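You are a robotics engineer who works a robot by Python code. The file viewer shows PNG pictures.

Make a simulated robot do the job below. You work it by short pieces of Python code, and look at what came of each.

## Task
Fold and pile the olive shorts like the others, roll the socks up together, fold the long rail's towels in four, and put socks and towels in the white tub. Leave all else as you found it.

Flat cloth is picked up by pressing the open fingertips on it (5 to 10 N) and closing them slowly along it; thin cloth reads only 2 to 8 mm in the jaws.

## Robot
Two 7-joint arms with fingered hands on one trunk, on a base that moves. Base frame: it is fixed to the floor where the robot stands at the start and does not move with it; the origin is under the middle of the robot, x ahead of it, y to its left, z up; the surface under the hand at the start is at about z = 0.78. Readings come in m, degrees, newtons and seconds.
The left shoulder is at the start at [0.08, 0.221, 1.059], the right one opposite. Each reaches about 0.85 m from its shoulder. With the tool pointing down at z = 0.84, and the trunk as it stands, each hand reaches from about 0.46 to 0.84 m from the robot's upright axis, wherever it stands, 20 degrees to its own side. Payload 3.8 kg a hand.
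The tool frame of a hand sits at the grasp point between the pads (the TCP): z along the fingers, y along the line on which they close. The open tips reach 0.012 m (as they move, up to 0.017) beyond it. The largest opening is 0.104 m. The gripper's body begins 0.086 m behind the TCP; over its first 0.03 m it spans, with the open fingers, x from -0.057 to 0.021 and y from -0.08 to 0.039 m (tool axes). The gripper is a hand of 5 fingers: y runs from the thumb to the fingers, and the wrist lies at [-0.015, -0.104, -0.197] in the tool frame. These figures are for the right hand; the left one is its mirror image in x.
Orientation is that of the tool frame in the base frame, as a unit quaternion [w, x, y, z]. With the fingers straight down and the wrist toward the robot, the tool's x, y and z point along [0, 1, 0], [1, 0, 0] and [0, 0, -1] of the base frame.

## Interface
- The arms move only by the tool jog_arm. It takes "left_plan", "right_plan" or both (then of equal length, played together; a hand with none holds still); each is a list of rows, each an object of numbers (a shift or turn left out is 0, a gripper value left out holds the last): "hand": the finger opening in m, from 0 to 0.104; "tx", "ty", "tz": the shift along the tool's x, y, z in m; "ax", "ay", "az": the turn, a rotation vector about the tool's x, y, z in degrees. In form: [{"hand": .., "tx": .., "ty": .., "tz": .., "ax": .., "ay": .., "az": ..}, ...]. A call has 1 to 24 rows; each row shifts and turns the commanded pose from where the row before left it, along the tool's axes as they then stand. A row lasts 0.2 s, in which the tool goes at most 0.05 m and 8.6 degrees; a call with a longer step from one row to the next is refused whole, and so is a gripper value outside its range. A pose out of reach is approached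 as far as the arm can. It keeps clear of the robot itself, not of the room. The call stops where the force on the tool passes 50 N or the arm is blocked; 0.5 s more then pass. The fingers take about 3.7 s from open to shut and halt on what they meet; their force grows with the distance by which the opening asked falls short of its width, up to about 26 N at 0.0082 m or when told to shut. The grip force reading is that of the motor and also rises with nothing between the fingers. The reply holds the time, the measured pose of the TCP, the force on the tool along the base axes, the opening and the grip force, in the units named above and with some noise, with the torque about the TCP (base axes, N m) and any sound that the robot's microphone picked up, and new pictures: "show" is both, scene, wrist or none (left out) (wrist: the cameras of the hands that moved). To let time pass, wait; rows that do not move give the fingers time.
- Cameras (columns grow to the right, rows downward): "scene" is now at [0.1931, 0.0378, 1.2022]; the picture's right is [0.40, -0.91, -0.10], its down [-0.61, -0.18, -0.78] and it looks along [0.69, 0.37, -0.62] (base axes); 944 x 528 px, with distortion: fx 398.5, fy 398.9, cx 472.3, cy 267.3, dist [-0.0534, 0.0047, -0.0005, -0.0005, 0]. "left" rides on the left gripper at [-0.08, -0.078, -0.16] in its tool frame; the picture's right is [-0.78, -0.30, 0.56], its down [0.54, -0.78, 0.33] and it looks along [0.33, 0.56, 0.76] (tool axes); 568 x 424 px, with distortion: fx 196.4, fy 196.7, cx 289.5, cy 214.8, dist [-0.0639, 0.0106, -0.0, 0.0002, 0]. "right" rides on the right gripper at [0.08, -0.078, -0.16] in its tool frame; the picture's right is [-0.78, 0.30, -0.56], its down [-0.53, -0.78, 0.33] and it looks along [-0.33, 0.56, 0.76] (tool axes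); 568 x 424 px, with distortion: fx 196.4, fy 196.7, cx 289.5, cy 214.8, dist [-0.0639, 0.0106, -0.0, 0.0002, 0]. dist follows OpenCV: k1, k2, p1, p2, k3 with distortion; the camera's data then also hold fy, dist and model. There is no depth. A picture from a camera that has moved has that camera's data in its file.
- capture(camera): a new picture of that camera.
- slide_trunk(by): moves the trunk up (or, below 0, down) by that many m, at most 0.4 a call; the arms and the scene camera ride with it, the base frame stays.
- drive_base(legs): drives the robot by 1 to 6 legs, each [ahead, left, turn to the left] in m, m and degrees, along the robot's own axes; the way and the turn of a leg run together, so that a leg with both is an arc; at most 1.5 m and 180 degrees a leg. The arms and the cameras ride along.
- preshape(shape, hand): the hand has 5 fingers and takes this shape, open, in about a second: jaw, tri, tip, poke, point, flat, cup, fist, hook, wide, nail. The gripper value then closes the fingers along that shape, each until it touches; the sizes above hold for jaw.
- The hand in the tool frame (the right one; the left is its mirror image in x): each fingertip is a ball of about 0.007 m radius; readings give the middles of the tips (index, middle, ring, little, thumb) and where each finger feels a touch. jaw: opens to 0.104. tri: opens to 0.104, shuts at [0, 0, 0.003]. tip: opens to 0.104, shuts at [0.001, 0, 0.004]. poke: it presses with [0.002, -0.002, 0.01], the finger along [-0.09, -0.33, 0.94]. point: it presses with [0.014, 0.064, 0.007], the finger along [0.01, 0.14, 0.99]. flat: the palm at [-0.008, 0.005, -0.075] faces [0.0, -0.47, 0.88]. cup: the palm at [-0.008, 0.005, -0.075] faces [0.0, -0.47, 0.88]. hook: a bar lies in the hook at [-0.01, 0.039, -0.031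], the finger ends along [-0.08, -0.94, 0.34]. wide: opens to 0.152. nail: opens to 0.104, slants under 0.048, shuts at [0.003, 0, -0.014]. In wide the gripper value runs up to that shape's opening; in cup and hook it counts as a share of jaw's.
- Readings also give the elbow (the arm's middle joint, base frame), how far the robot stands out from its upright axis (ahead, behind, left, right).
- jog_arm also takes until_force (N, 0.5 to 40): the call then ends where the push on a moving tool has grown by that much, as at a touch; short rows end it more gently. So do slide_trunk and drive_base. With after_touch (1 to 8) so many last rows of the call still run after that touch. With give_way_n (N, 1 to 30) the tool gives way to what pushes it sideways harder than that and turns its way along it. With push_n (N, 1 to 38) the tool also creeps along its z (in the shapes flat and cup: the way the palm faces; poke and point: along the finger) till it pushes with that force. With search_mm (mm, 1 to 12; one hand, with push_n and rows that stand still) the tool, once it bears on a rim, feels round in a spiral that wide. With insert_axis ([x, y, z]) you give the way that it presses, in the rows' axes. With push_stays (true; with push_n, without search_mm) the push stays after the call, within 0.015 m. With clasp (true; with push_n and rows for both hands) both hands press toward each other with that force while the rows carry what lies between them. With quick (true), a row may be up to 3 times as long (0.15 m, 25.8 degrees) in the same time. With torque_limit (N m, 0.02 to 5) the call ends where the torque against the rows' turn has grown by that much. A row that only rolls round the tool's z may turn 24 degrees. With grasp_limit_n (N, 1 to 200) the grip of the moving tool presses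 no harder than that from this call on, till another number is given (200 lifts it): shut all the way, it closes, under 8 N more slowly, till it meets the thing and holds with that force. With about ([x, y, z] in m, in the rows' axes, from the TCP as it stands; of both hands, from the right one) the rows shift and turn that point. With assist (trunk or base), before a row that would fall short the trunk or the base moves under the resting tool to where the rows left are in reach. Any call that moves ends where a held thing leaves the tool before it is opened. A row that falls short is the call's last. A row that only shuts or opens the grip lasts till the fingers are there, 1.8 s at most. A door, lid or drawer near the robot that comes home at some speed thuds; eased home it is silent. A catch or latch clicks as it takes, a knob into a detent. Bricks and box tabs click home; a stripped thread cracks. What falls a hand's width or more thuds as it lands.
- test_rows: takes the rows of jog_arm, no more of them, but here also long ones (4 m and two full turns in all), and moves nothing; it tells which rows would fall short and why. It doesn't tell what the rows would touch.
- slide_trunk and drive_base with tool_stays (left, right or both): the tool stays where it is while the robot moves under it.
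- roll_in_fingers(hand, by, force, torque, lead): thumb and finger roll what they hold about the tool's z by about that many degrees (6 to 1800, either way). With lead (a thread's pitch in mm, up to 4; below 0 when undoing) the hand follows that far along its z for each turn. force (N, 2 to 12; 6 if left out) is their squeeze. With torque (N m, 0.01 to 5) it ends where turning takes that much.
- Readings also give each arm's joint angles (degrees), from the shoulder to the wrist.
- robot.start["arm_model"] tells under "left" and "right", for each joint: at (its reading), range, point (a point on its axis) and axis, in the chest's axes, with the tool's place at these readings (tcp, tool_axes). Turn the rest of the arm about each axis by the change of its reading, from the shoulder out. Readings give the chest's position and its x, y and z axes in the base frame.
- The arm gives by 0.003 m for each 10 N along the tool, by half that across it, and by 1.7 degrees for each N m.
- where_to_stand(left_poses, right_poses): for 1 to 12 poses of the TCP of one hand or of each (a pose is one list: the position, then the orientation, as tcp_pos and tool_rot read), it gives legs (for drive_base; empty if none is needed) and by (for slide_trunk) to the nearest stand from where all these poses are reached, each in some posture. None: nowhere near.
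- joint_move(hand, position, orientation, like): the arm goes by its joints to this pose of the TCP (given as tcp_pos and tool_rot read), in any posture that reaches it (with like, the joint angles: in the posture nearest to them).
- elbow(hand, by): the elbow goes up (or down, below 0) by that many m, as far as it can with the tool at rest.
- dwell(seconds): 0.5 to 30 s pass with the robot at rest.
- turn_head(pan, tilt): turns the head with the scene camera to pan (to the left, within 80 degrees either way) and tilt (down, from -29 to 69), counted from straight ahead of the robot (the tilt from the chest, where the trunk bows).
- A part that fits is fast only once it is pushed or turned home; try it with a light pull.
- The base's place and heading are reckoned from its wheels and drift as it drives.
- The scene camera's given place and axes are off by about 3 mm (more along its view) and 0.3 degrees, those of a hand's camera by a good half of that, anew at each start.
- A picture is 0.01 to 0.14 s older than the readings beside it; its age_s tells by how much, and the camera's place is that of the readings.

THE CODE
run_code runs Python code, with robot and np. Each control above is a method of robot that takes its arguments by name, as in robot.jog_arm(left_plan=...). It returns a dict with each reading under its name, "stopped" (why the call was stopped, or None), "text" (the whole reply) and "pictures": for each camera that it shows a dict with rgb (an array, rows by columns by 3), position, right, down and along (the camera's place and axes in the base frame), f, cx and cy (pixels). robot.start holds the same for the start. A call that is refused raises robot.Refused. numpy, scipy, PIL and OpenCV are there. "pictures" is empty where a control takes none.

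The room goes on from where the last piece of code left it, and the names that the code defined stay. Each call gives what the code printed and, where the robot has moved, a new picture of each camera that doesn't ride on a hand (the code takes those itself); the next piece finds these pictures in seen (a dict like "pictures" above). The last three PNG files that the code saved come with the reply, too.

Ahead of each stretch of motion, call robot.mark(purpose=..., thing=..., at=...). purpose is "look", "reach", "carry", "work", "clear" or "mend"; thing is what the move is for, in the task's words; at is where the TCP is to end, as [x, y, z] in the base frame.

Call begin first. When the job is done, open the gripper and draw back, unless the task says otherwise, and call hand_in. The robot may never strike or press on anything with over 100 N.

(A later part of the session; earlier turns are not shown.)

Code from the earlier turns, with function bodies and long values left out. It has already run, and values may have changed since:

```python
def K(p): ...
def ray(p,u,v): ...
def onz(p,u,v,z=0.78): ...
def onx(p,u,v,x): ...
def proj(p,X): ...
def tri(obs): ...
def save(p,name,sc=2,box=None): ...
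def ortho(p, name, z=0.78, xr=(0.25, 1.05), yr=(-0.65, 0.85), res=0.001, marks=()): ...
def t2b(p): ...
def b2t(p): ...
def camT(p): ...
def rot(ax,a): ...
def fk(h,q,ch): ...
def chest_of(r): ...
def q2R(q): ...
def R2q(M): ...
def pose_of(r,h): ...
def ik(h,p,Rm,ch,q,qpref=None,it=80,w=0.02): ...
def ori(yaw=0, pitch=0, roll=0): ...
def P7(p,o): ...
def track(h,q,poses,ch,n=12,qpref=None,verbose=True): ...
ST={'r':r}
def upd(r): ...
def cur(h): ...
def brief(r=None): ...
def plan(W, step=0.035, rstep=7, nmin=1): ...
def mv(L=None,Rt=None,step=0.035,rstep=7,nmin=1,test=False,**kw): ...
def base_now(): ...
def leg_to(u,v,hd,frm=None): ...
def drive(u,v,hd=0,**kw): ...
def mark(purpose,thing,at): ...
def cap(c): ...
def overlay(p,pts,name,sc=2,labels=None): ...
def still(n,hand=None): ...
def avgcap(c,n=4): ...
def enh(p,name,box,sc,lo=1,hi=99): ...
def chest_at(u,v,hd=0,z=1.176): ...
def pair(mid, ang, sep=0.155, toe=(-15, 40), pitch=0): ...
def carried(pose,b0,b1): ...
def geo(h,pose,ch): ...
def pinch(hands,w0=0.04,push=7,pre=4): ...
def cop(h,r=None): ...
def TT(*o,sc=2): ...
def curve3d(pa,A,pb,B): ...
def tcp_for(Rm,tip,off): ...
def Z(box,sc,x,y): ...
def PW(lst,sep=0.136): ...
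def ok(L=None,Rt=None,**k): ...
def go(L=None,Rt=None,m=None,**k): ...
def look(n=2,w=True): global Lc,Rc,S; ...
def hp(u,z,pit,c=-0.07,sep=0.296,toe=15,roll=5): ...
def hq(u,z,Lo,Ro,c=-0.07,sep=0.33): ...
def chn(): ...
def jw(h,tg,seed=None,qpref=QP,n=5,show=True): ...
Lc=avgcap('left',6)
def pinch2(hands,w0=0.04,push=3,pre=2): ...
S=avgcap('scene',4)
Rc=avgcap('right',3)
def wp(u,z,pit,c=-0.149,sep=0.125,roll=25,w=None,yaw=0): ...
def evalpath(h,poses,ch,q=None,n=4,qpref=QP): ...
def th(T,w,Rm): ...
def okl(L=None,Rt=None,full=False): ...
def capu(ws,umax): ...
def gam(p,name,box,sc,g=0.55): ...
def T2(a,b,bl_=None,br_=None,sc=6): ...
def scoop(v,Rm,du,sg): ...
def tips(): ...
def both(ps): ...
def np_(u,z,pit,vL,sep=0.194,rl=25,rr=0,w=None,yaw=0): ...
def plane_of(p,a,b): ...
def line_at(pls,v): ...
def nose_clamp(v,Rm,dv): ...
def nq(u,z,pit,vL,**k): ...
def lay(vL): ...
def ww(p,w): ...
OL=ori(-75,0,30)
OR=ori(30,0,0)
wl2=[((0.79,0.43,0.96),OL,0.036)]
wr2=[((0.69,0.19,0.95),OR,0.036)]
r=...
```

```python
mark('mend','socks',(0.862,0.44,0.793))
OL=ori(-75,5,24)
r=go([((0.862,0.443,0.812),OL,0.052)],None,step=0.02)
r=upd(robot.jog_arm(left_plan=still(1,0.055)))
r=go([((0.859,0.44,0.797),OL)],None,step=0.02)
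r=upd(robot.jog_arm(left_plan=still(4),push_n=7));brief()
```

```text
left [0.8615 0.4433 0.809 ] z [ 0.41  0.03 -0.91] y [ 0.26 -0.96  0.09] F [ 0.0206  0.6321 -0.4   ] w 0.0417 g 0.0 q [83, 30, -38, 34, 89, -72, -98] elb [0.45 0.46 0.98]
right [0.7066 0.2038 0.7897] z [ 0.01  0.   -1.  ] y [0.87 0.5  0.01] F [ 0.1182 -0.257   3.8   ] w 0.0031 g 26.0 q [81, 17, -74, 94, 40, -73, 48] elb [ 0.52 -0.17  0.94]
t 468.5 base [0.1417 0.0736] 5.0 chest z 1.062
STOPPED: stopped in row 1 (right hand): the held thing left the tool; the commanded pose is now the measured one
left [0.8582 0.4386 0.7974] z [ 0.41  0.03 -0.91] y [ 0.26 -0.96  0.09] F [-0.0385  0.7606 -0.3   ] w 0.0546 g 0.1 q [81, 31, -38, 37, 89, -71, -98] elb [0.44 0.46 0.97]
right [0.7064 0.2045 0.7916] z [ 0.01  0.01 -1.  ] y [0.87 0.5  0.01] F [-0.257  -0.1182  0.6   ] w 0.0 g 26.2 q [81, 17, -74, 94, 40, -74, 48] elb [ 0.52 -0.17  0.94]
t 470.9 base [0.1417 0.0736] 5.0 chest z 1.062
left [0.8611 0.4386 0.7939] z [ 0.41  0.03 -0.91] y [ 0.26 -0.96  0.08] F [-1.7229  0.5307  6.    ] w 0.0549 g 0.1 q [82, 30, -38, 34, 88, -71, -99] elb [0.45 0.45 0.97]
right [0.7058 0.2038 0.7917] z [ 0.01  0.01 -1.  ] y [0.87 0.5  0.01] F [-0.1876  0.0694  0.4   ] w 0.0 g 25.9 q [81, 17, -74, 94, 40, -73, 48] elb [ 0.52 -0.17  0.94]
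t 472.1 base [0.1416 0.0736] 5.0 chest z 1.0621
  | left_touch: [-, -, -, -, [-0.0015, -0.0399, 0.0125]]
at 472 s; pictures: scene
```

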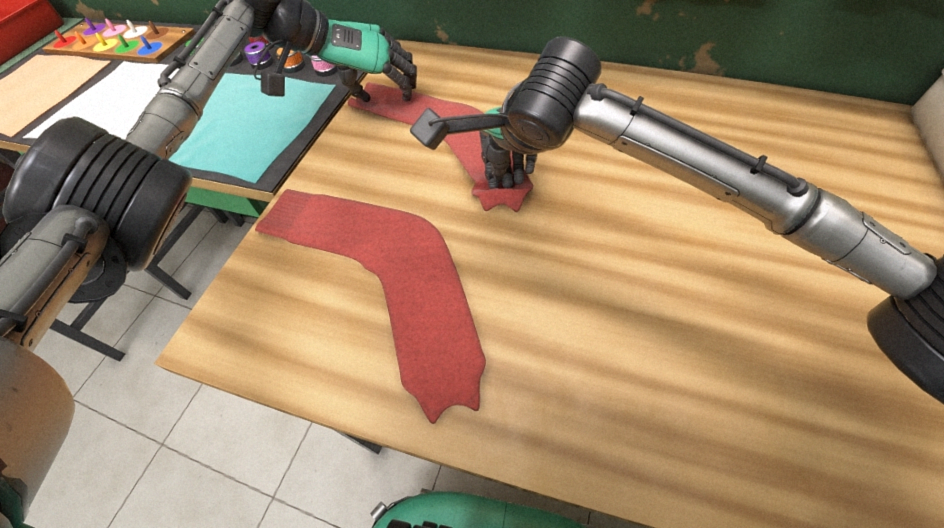

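```python
mark('mend','socks',(0.72,0.213,0.79))
OL=ori(-75,2,24)
r=go([((0.860,0.44,0.797),OL),((0.860,0.44,0.797),OL)],[((0.712,0.208,0.806),OR,0.055),((0.722,0.213,0.806),OR,0.055)],step=0.02)
r=upd(robot.jog_arm(right_plan=still(1,0.058)))
r=go(None,[((0.722,0.213,0.795),OR)],step=0.02)
r=upd(robot.jog_arm(left_plan=still(5),right_plan=still(5),push_n=7));brief()
look(2)
```

```text
left [0.8609 0.4407 0.7933] z [ 0.4   0.07 -0.91] y [ 0.26 -0.97  0.04] F [-0.1182  0.257   0.9   ] w 0.0552 g 0.0 q [82, 30, -39, 36, 87, -71, -98] elb [0.45 0.46 0.97]
right [0.7223 0.2128 0.8058] z [-0.  0. -1.] y [ 0.87  0.5  -0.  ] F [0. 0. 0.] w 0.054 g 0.0 q [83, 14, -72, 88, 43, -74, 45] elb [ 0.52 -0.16  0.95]
t 473.9 base [0.1417 0.0736] 5.0 chest z 1.0619
left [0.8609 0.4407 0.7931] z [ 0.4   0.07 -0.91] y [ 0.26 -0.97  0.04] F [-0.0835  0.3508  0.6   ] w 0.0406 g 1.5 q [82, 30, -39, 36, 87, -71, -98] elb [0.45 0.46 0.97]
right [0.7223 0.2127 0.7956] z [ 0.   -0.01 -1.  ] y [ 0.87  0.5  -0.  ] F [-0.0591  0.1285 -0.1   ] w 0.0568 g 0.1 q [82, 14, -73, 88, 42, -73, 45] elb [ 0.52 -0.16  0.95]
t 475.7 base [0.1417 0.0736] 5.0 chest z 1.0619
left [0.8619 0.4399 0.793 ] z [ 0.4   0.07 -0.91] y [ 0.26 -0.96  0.04] F [-1.2398 -0.1811  5.7   ] w 0.0342 g 0.2 q [82, 29, -39, 34, 87, -71, -99] elb [0.45 0.45 0.97]
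right [0.7218 0.2129 0.7911] z [ 0.01 -0.   -1.  ] y [0.87 0.5  0.  ] F [ 0.424  -0.5833  6.9   ] w 0.0574 g 0.1 q [82, 14, -73, 88, 41, -72, 45] elb [ 0.52 -0.16  0.95]
t 477.2 base [0.1417 0.0736] 5.0 chest z 1.0622
at 477 s; pictures: scene, s.png, l.png, r.png
```

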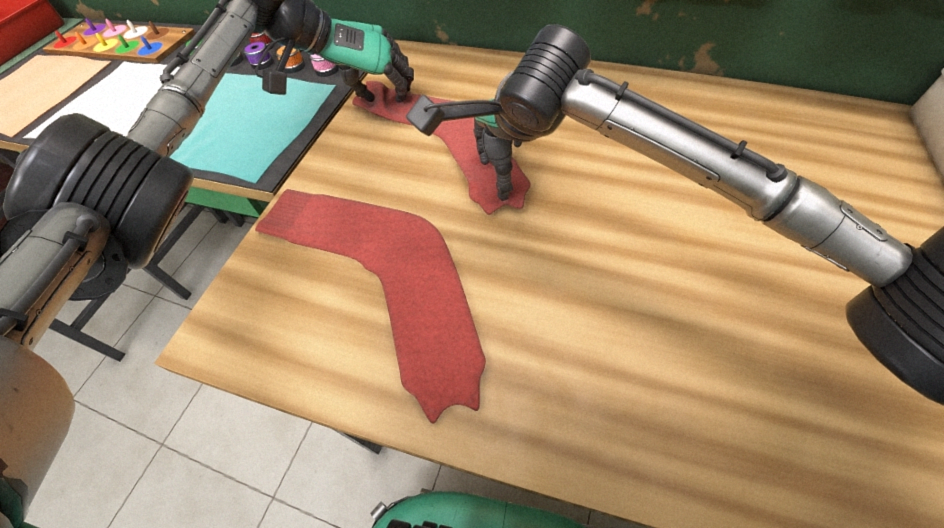

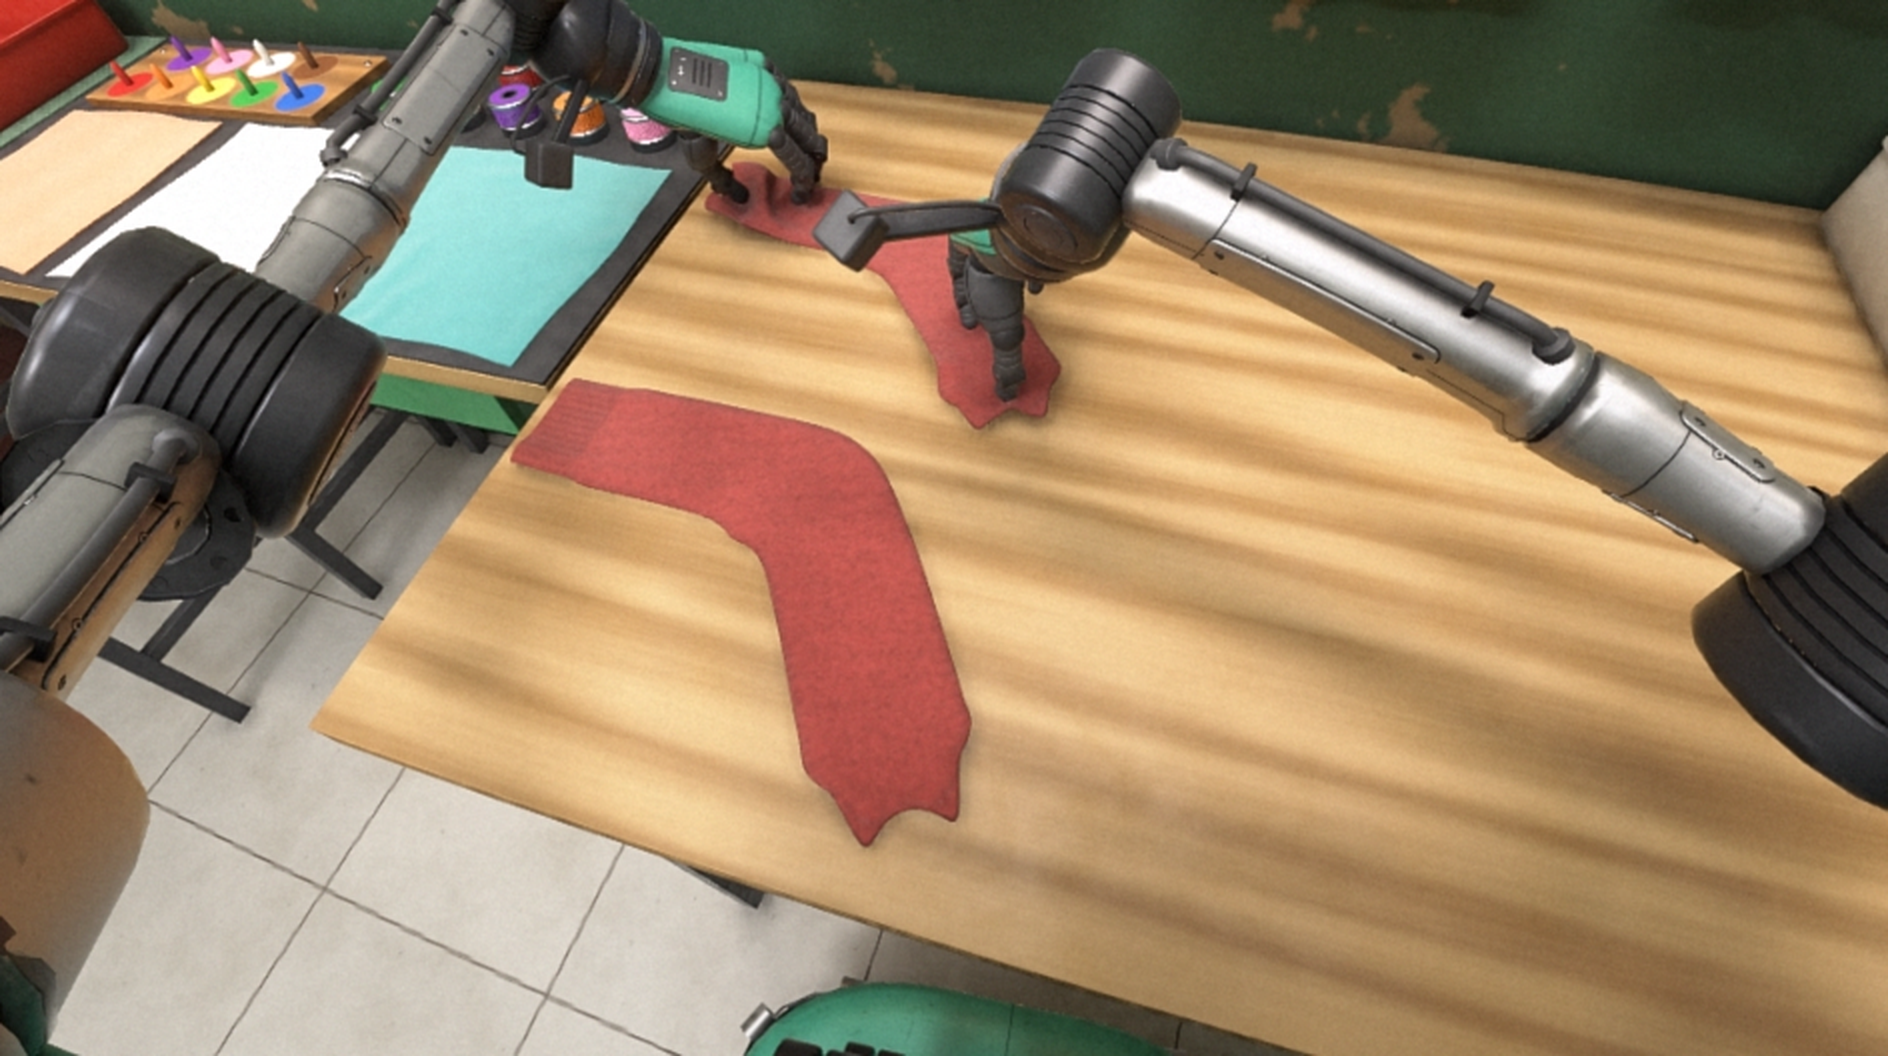

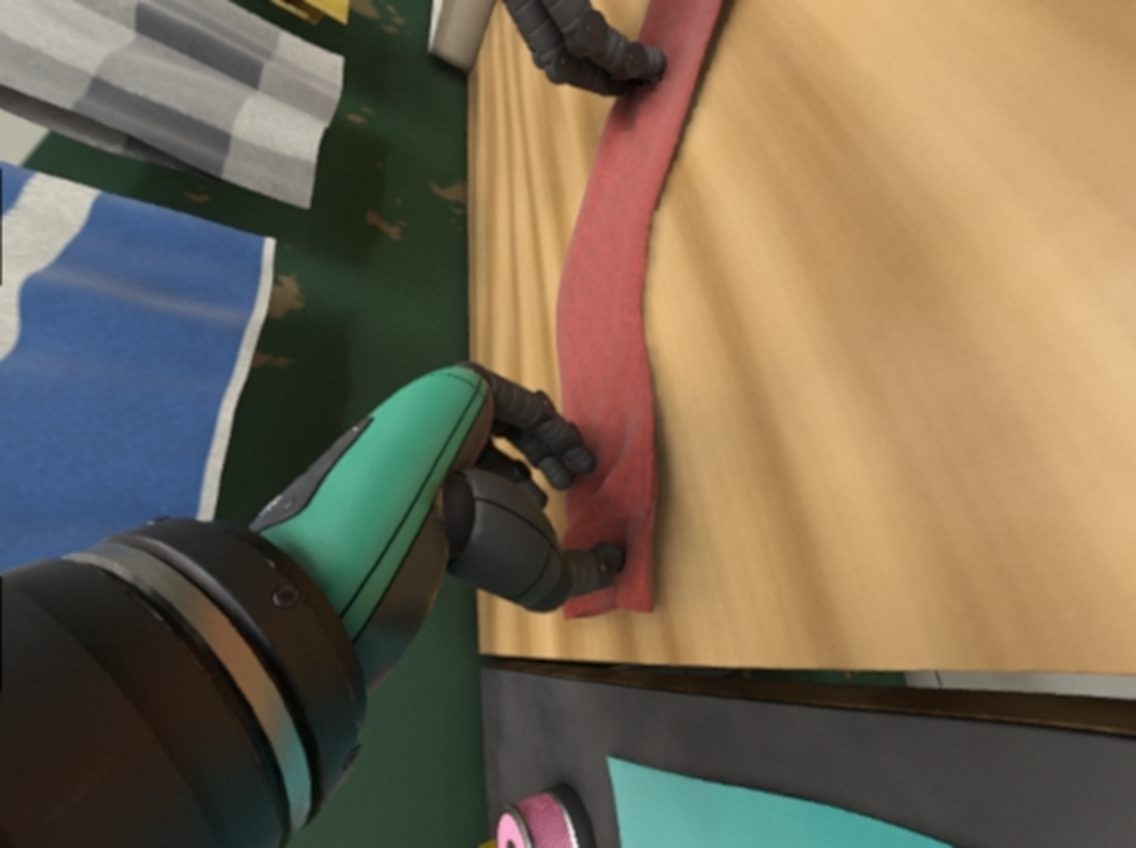

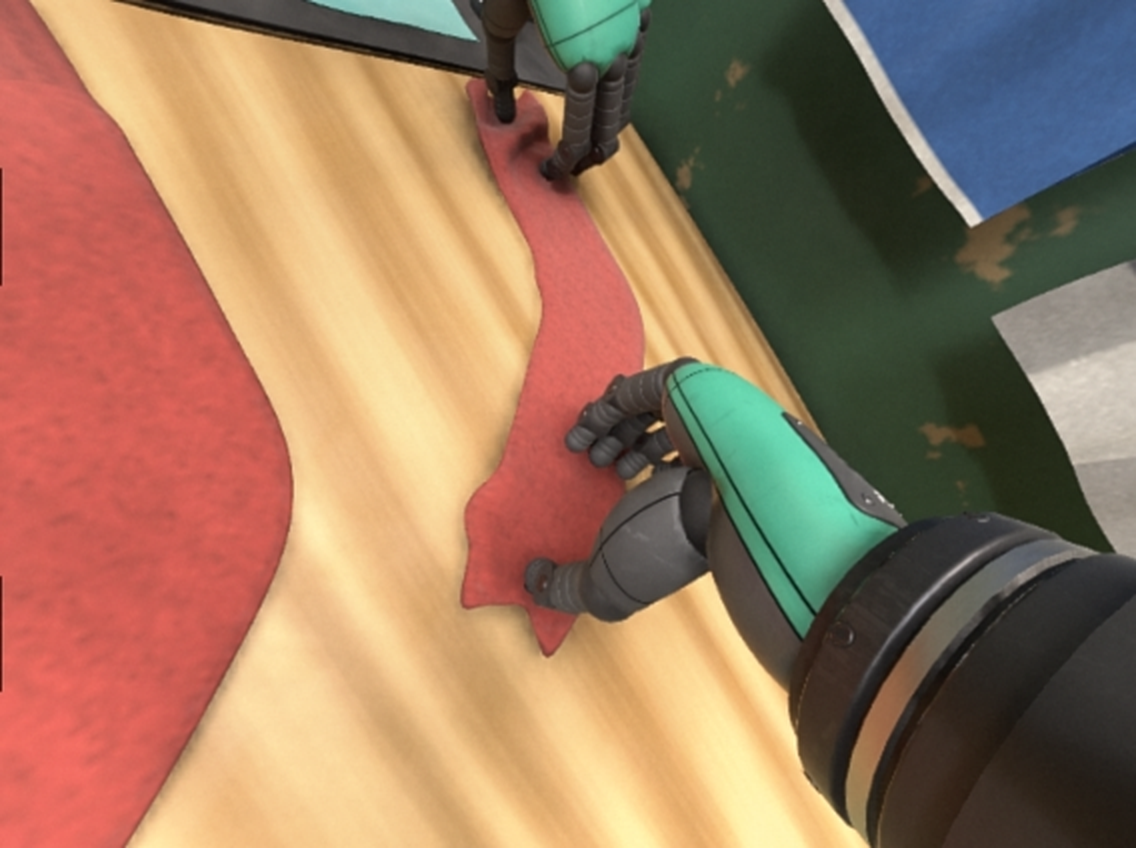

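```python
def pinch3(hands,push=7,dw=0.006,pre=0):
    for k in range(3):
        r=ST['r'];W={h:r[h+'_grip_width'] for h in hands}
        n=max(1,int(np.ceil(max(W.values())/dw)))
        pl={h+'_plan':still(pre if k==0 else 0)+[{'hand':float(max(0,W[h]-dw*(i+1)))} for i in range(n)]+still(2,0.0) for h in hands}
        r=upd(robot.jog_arm(**pl,**(dict(push_n=push) if push else {})))
        if not (r['stopped'] and 'left the tool' in r['stopped']): break
    brief();tips();return r
r=pinch3(('left','right'),7)
look(3);gam(Rc,'er.png',(200,10,350,330),4,0.8);gam(Lc,'el.png',(250,190,370,340),7,0.7);gam(S,'es.png',(320,60,560,220),6,0.7)
```

```text
left [0.8625 0.4395 0.7952] z [ 0.41  0.07 -0.91] y [ 0.26 -0.96  0.04] F [ 1.1293 -1.2707  8.3   ] w 0.0 g 26.2 q [82, 29, -39, 35, 87, -71, -98] elb [0.45 0.45 0.97]
right [0.7226 0.2126 0.791 ] z [ 0.01 -0.   -1.  ] y [0.87 0.5  0.01] F [2.0313 1.1678 6.9   ] w 0.0112 g 26.4 q [82, 14, -73, 88, 41, -72, 45] elb [ 0.52 -0.16  0.94]
t 481.4 base [0.1417 0.0736] 4.9 chest z 1.0622
  | left_touch: [[-0.0121, 0.0112, 0.0129], -, -, -, -]
left_fingertips: [[-0.0065, 0.0091, 0.0052], [0.0131, 0.0061, 0.0038], [0.0283, 0.0002, -0.0003], [0.043, 0.0015, -0.0119], [0.001, -0.0002, 0.0001]]
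left_touch: [[-0.0121, 0.0112, 0.0129], -, -, -, -]
right_fingertips: [[0.0071, 0.014, 0.0041], [-0.0114, 0.0138, 0.0027], [-0.0279, 0.0087, 0.001], [-0.0431, 0.0108, -0.0122], [0.0021, -0.001, -0.0011]]
at 481 s; pictures: scene, er.png, el.png, es.png
```

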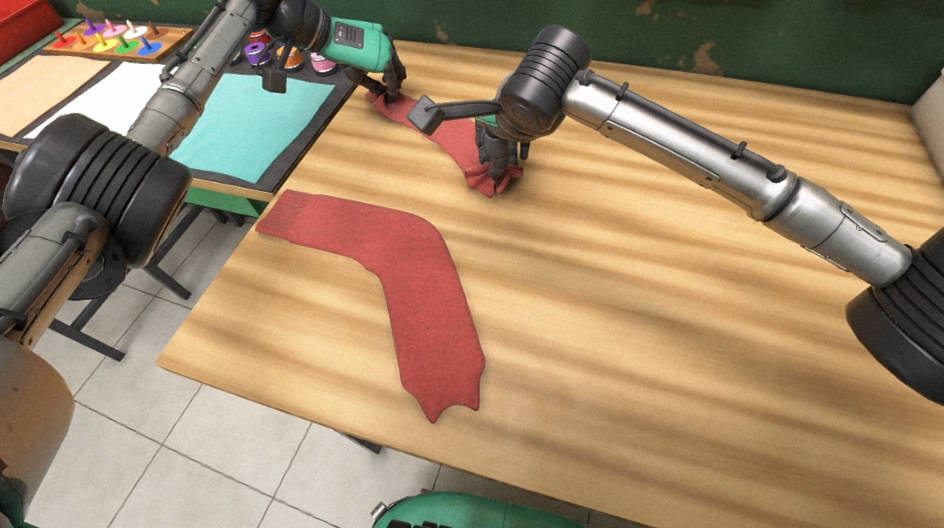

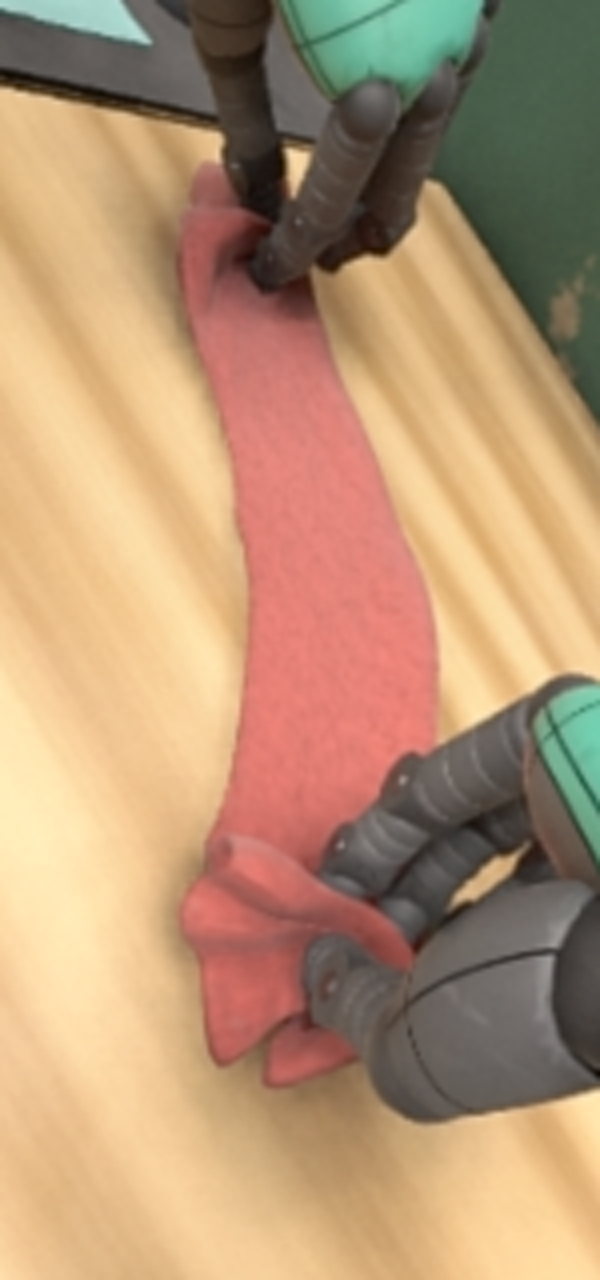

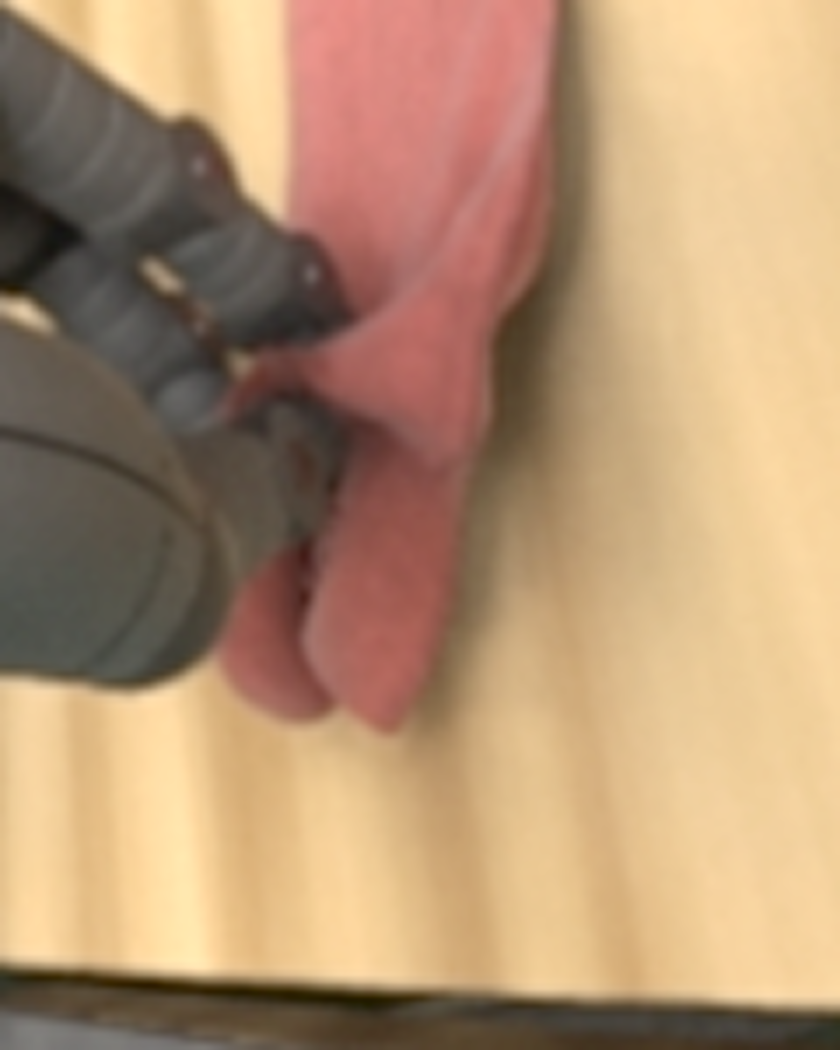

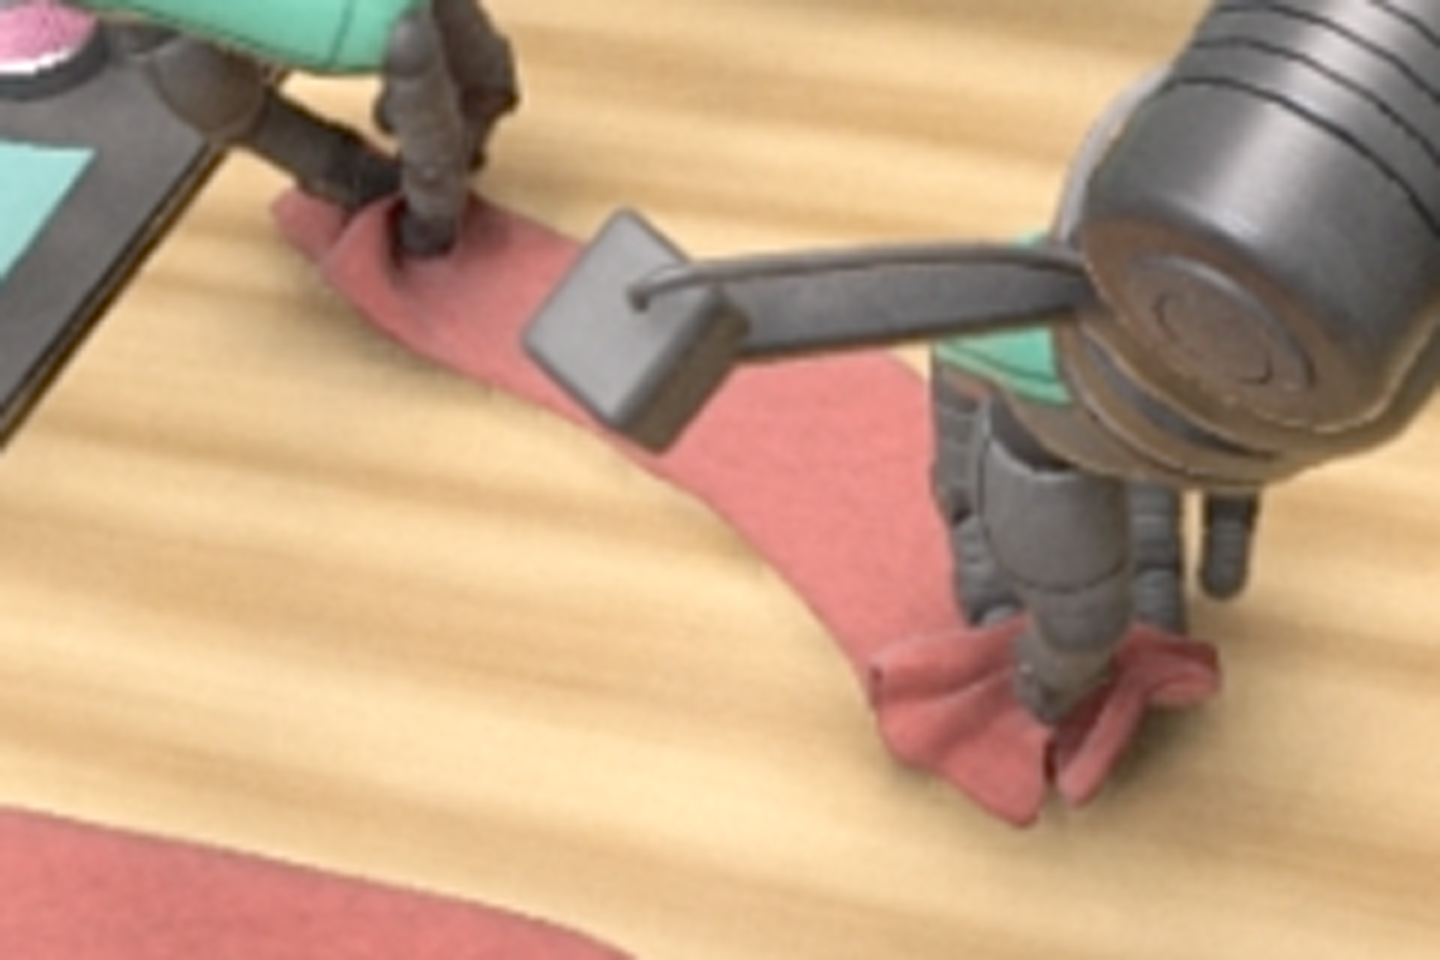

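```python
OLc=cur('left')[1];ORc=cur('right')[1]
r=go([((0.855,0.43,0.815),OL),((0.80,0.41,0.835),OL)],[((0.725,0.215,0.812),OR),((0.68,0.205,0.835),OR)],m=('carry','socks',(0.593,0.415,0.80)),step=0.018)
if r and not r['stopped']:
    r=drive(-0.03,0.08,5);print(r['stopped']);brief()
look(2);ortho(S,'o.png',0.785,(0.3,0.9),(0,0.65),0.0006)
```

```text
left [0.7995 0.4116 0.8288] z [ 0.4   0.08 -0.91] y [ 0.26 -0.97  0.03] F [ 0.0206  0.6321 -0.6   ] w 0.0 g 26.0 q [69, 44, -37, 72, 86, -71, -77] elb [0.39 0.51 0.94]
right [0.6797 0.205  0.8303] z [-0.01 -0.01 -1.  ] y [ 0.87  0.5  -0.01] F [ 0.1632  0.1529 -0.3   ] w 0.005 g 25.5 q [82, 17, -70, 99, 42, -81, 49] elb [ 0.52 -0.17  0.95]
t 483.1 base [0.1416 0.0736] 5.0 chest z 1.0621
None
left [0.6287 0.4174 0.828 ] z [ 0.4   0.08 -0.91] y [ 0.26 -0.97  0.03] F [-0.1426  0.4792 -0.4   ] w 0.0 g 25.5 q [69, 44, -37, 72, 86, -71, -78] elb [0.21 0.52 0.94]
right [0.5087 0.211  0.8297] z [-0.01 -0.   -1.  ] y [ 0.87  0.5  -0.01] F [-0.2223 -0.0244 -0.3   ] w 0.0025 g 26.4 q [83, 17, -70, 99, 42, -81, 49] elb [ 0.35 -0.16  0.95]
t 485.3 base [-0.0253  0.0869] 4.9 chest z 1.0619
at 485 s; pictures: scene, l.png, r.png, o.png
```

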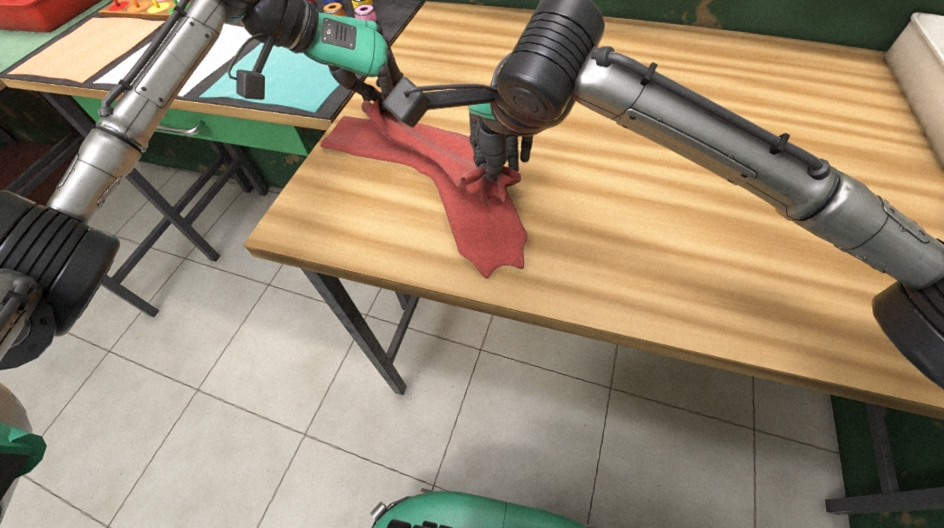

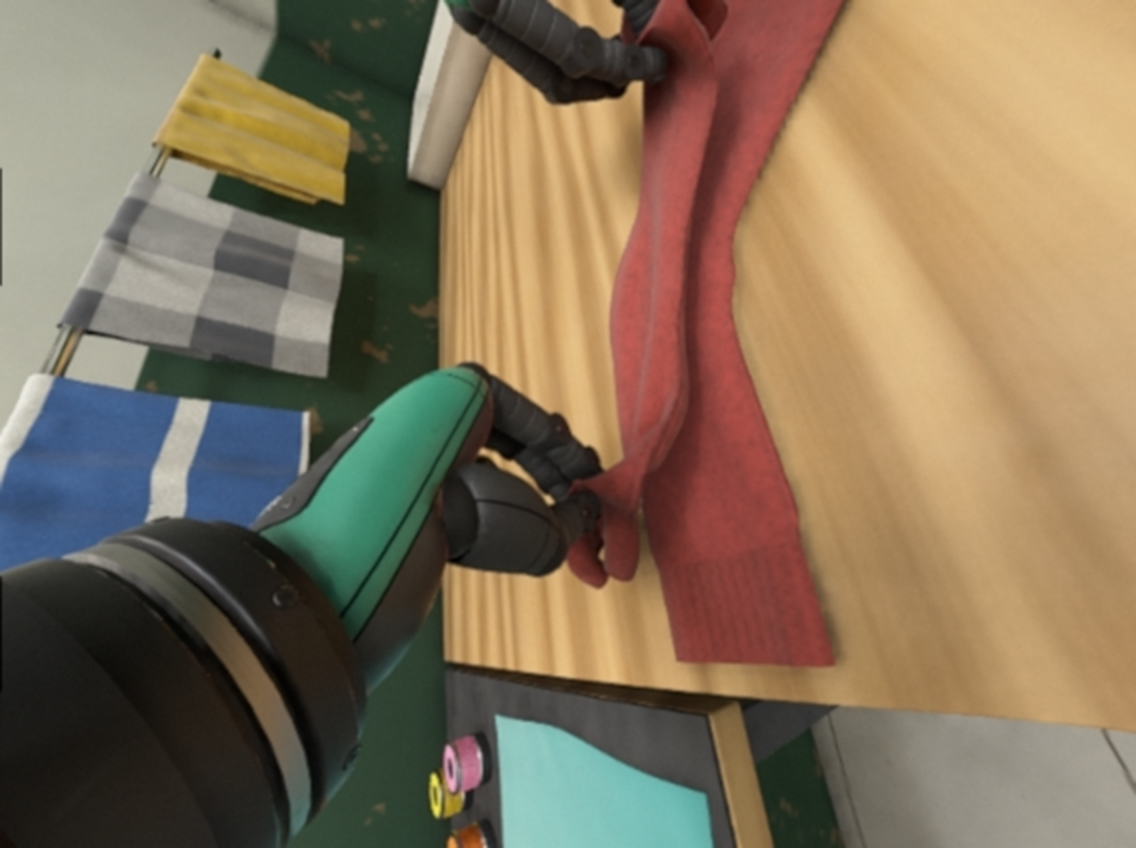

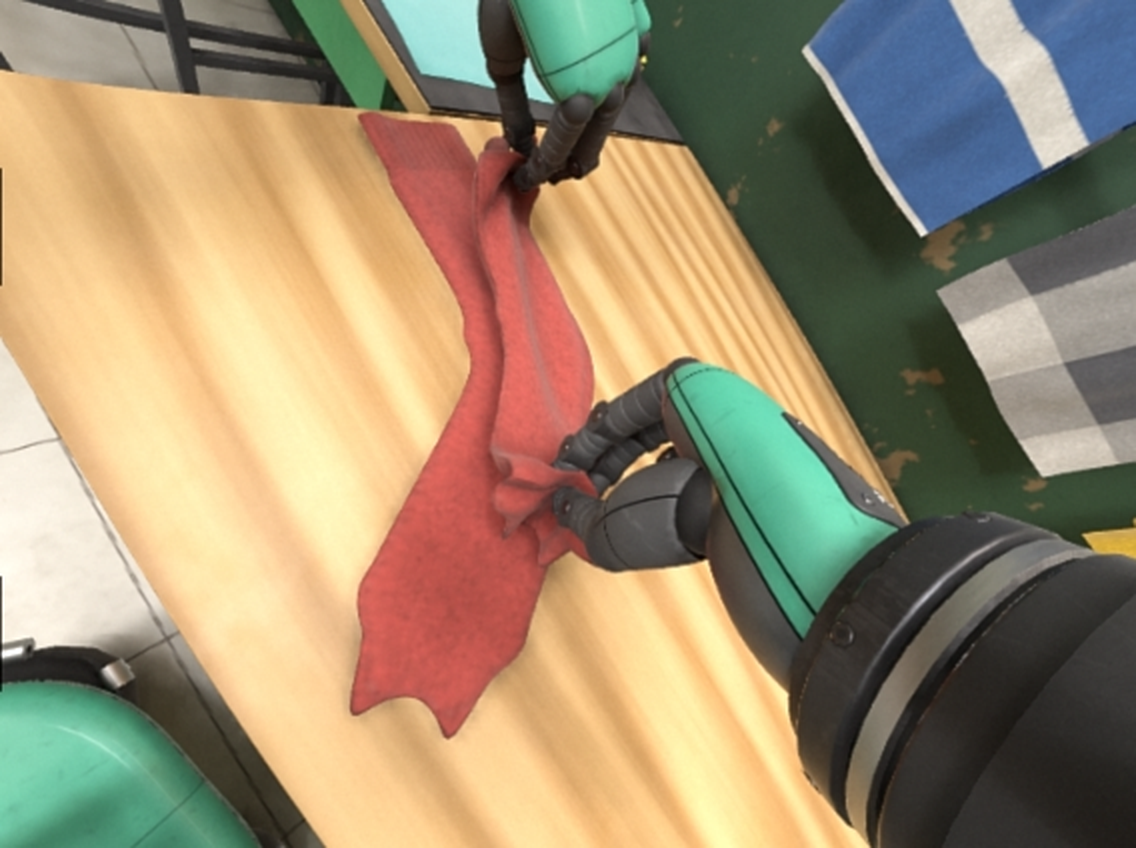

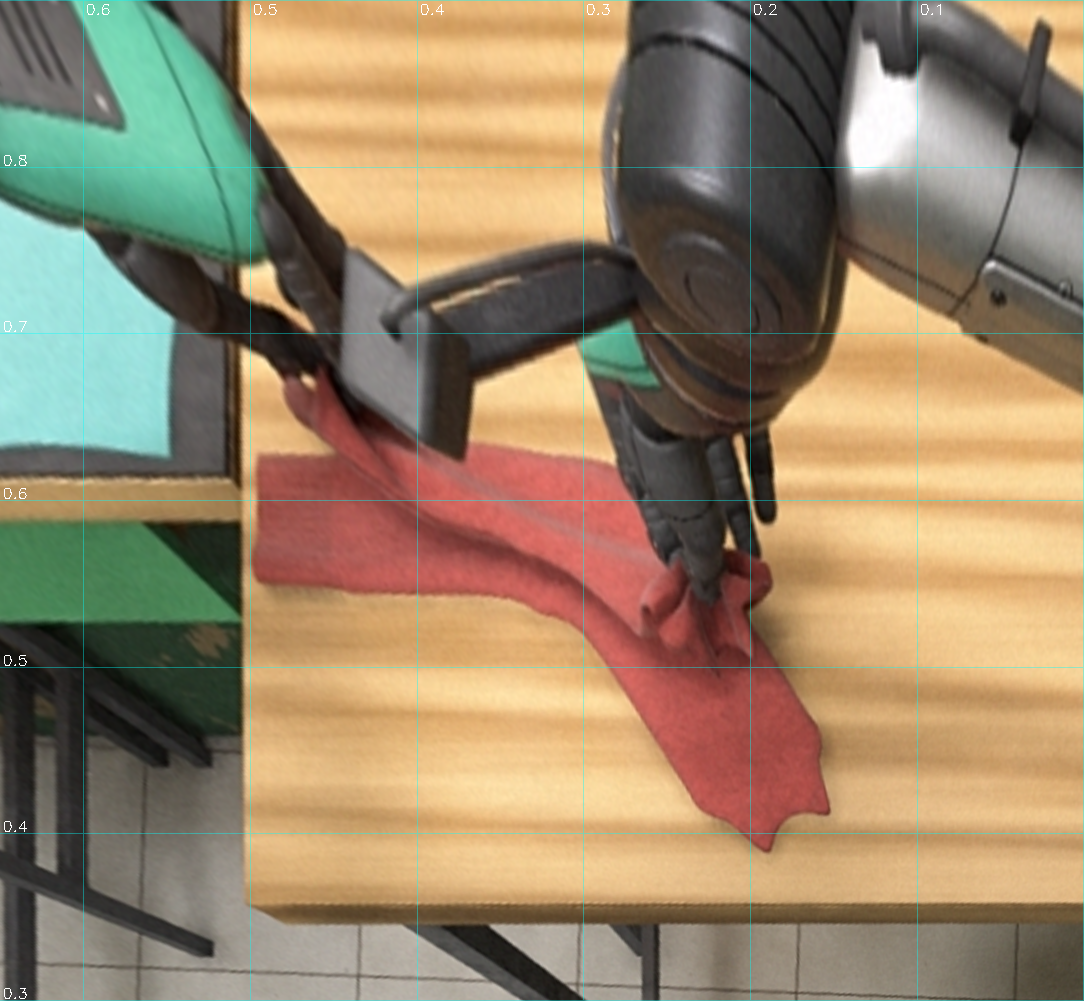

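```python
r=go([((0.61,0.413,0.812),OL),((0.592,0.41,0.799),OL)],[((0.497,0.217,0.812),OR),((0.485,0.219,0.798),OR)],m=('carry','socks',(0.592,0.41,0.799)),step=0.012)
mark('clear','socks',(0.59,0.44,0.86))
df=np.array([np.cos(np.radians(33)),np.sin(np.radians(33)),0]);pr=np.array([0.485,0.219,0.798]);pl_=np.array([0.592,0.41,0.799])
L_=[(pl_+[0,0.003*i,0],OL,min(0.055,0.012+0.0055*i)) for i in range(1,10)]
R_=[(pr-df*0.003*i,OR,min(0.055,0.012+0.0055*i)) for i in range(1,10)]
r=go(L_,R_,step=0.02)
look(2);ortho(S,'o.png',0.785,(0.3,0.9),(0,0.65),0.0006)
```

```text
left [0.5913 0.4099 0.8002] z [ 0.4   0.07 -0.91] y [ 0.26 -0.97  0.03] F [0.302 0.528 0.4  ] w 0.0 g 26.1 q [59, 50, -34, 83, 88, -66, -75] elb [0.18 0.54 0.93]
right [0.4849 0.2192 0.7988] z [ 0. -0. -1.] y [ 0.87  0.5  -0.  ] F [ 0.2467 -0.1979  0.4   ] w 0.0025 g 26.2 q [79, 17, -73, 102, 37, -81, 53] elb [ 0.34 -0.16  0.93]
t 486.7 base [-0.0252  0.0868] 4.9 chest z 1.062
left [0.5922 0.4368 0.7983] z [ 0.4   0.07 -0.91] y [ 0.26 -0.97  0.04] F [-0.1773  0.3854 -0.3   ] w 0.0529 g 0.0 q [60, 51, -33, 79, 90, -68, -79] elb [0.17 0.54 0.93]
right [0.4618 0.2041 0.7976] z [-0.    0.01 -1.  ] y [0.87 0.5  0.  ] F [ 0.0938 -0.0347 -0.4   ] w 0.054 g 0.0 q [77, 20, -73, 109, 36, -82, 56] elb [ 0.34 -0.18  0.93]
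t 488.9 base [-0.0252  0.0868] 4.9 chest z 1.062
at 489 s; pictures: scene, l.png, r.png, o.png
```

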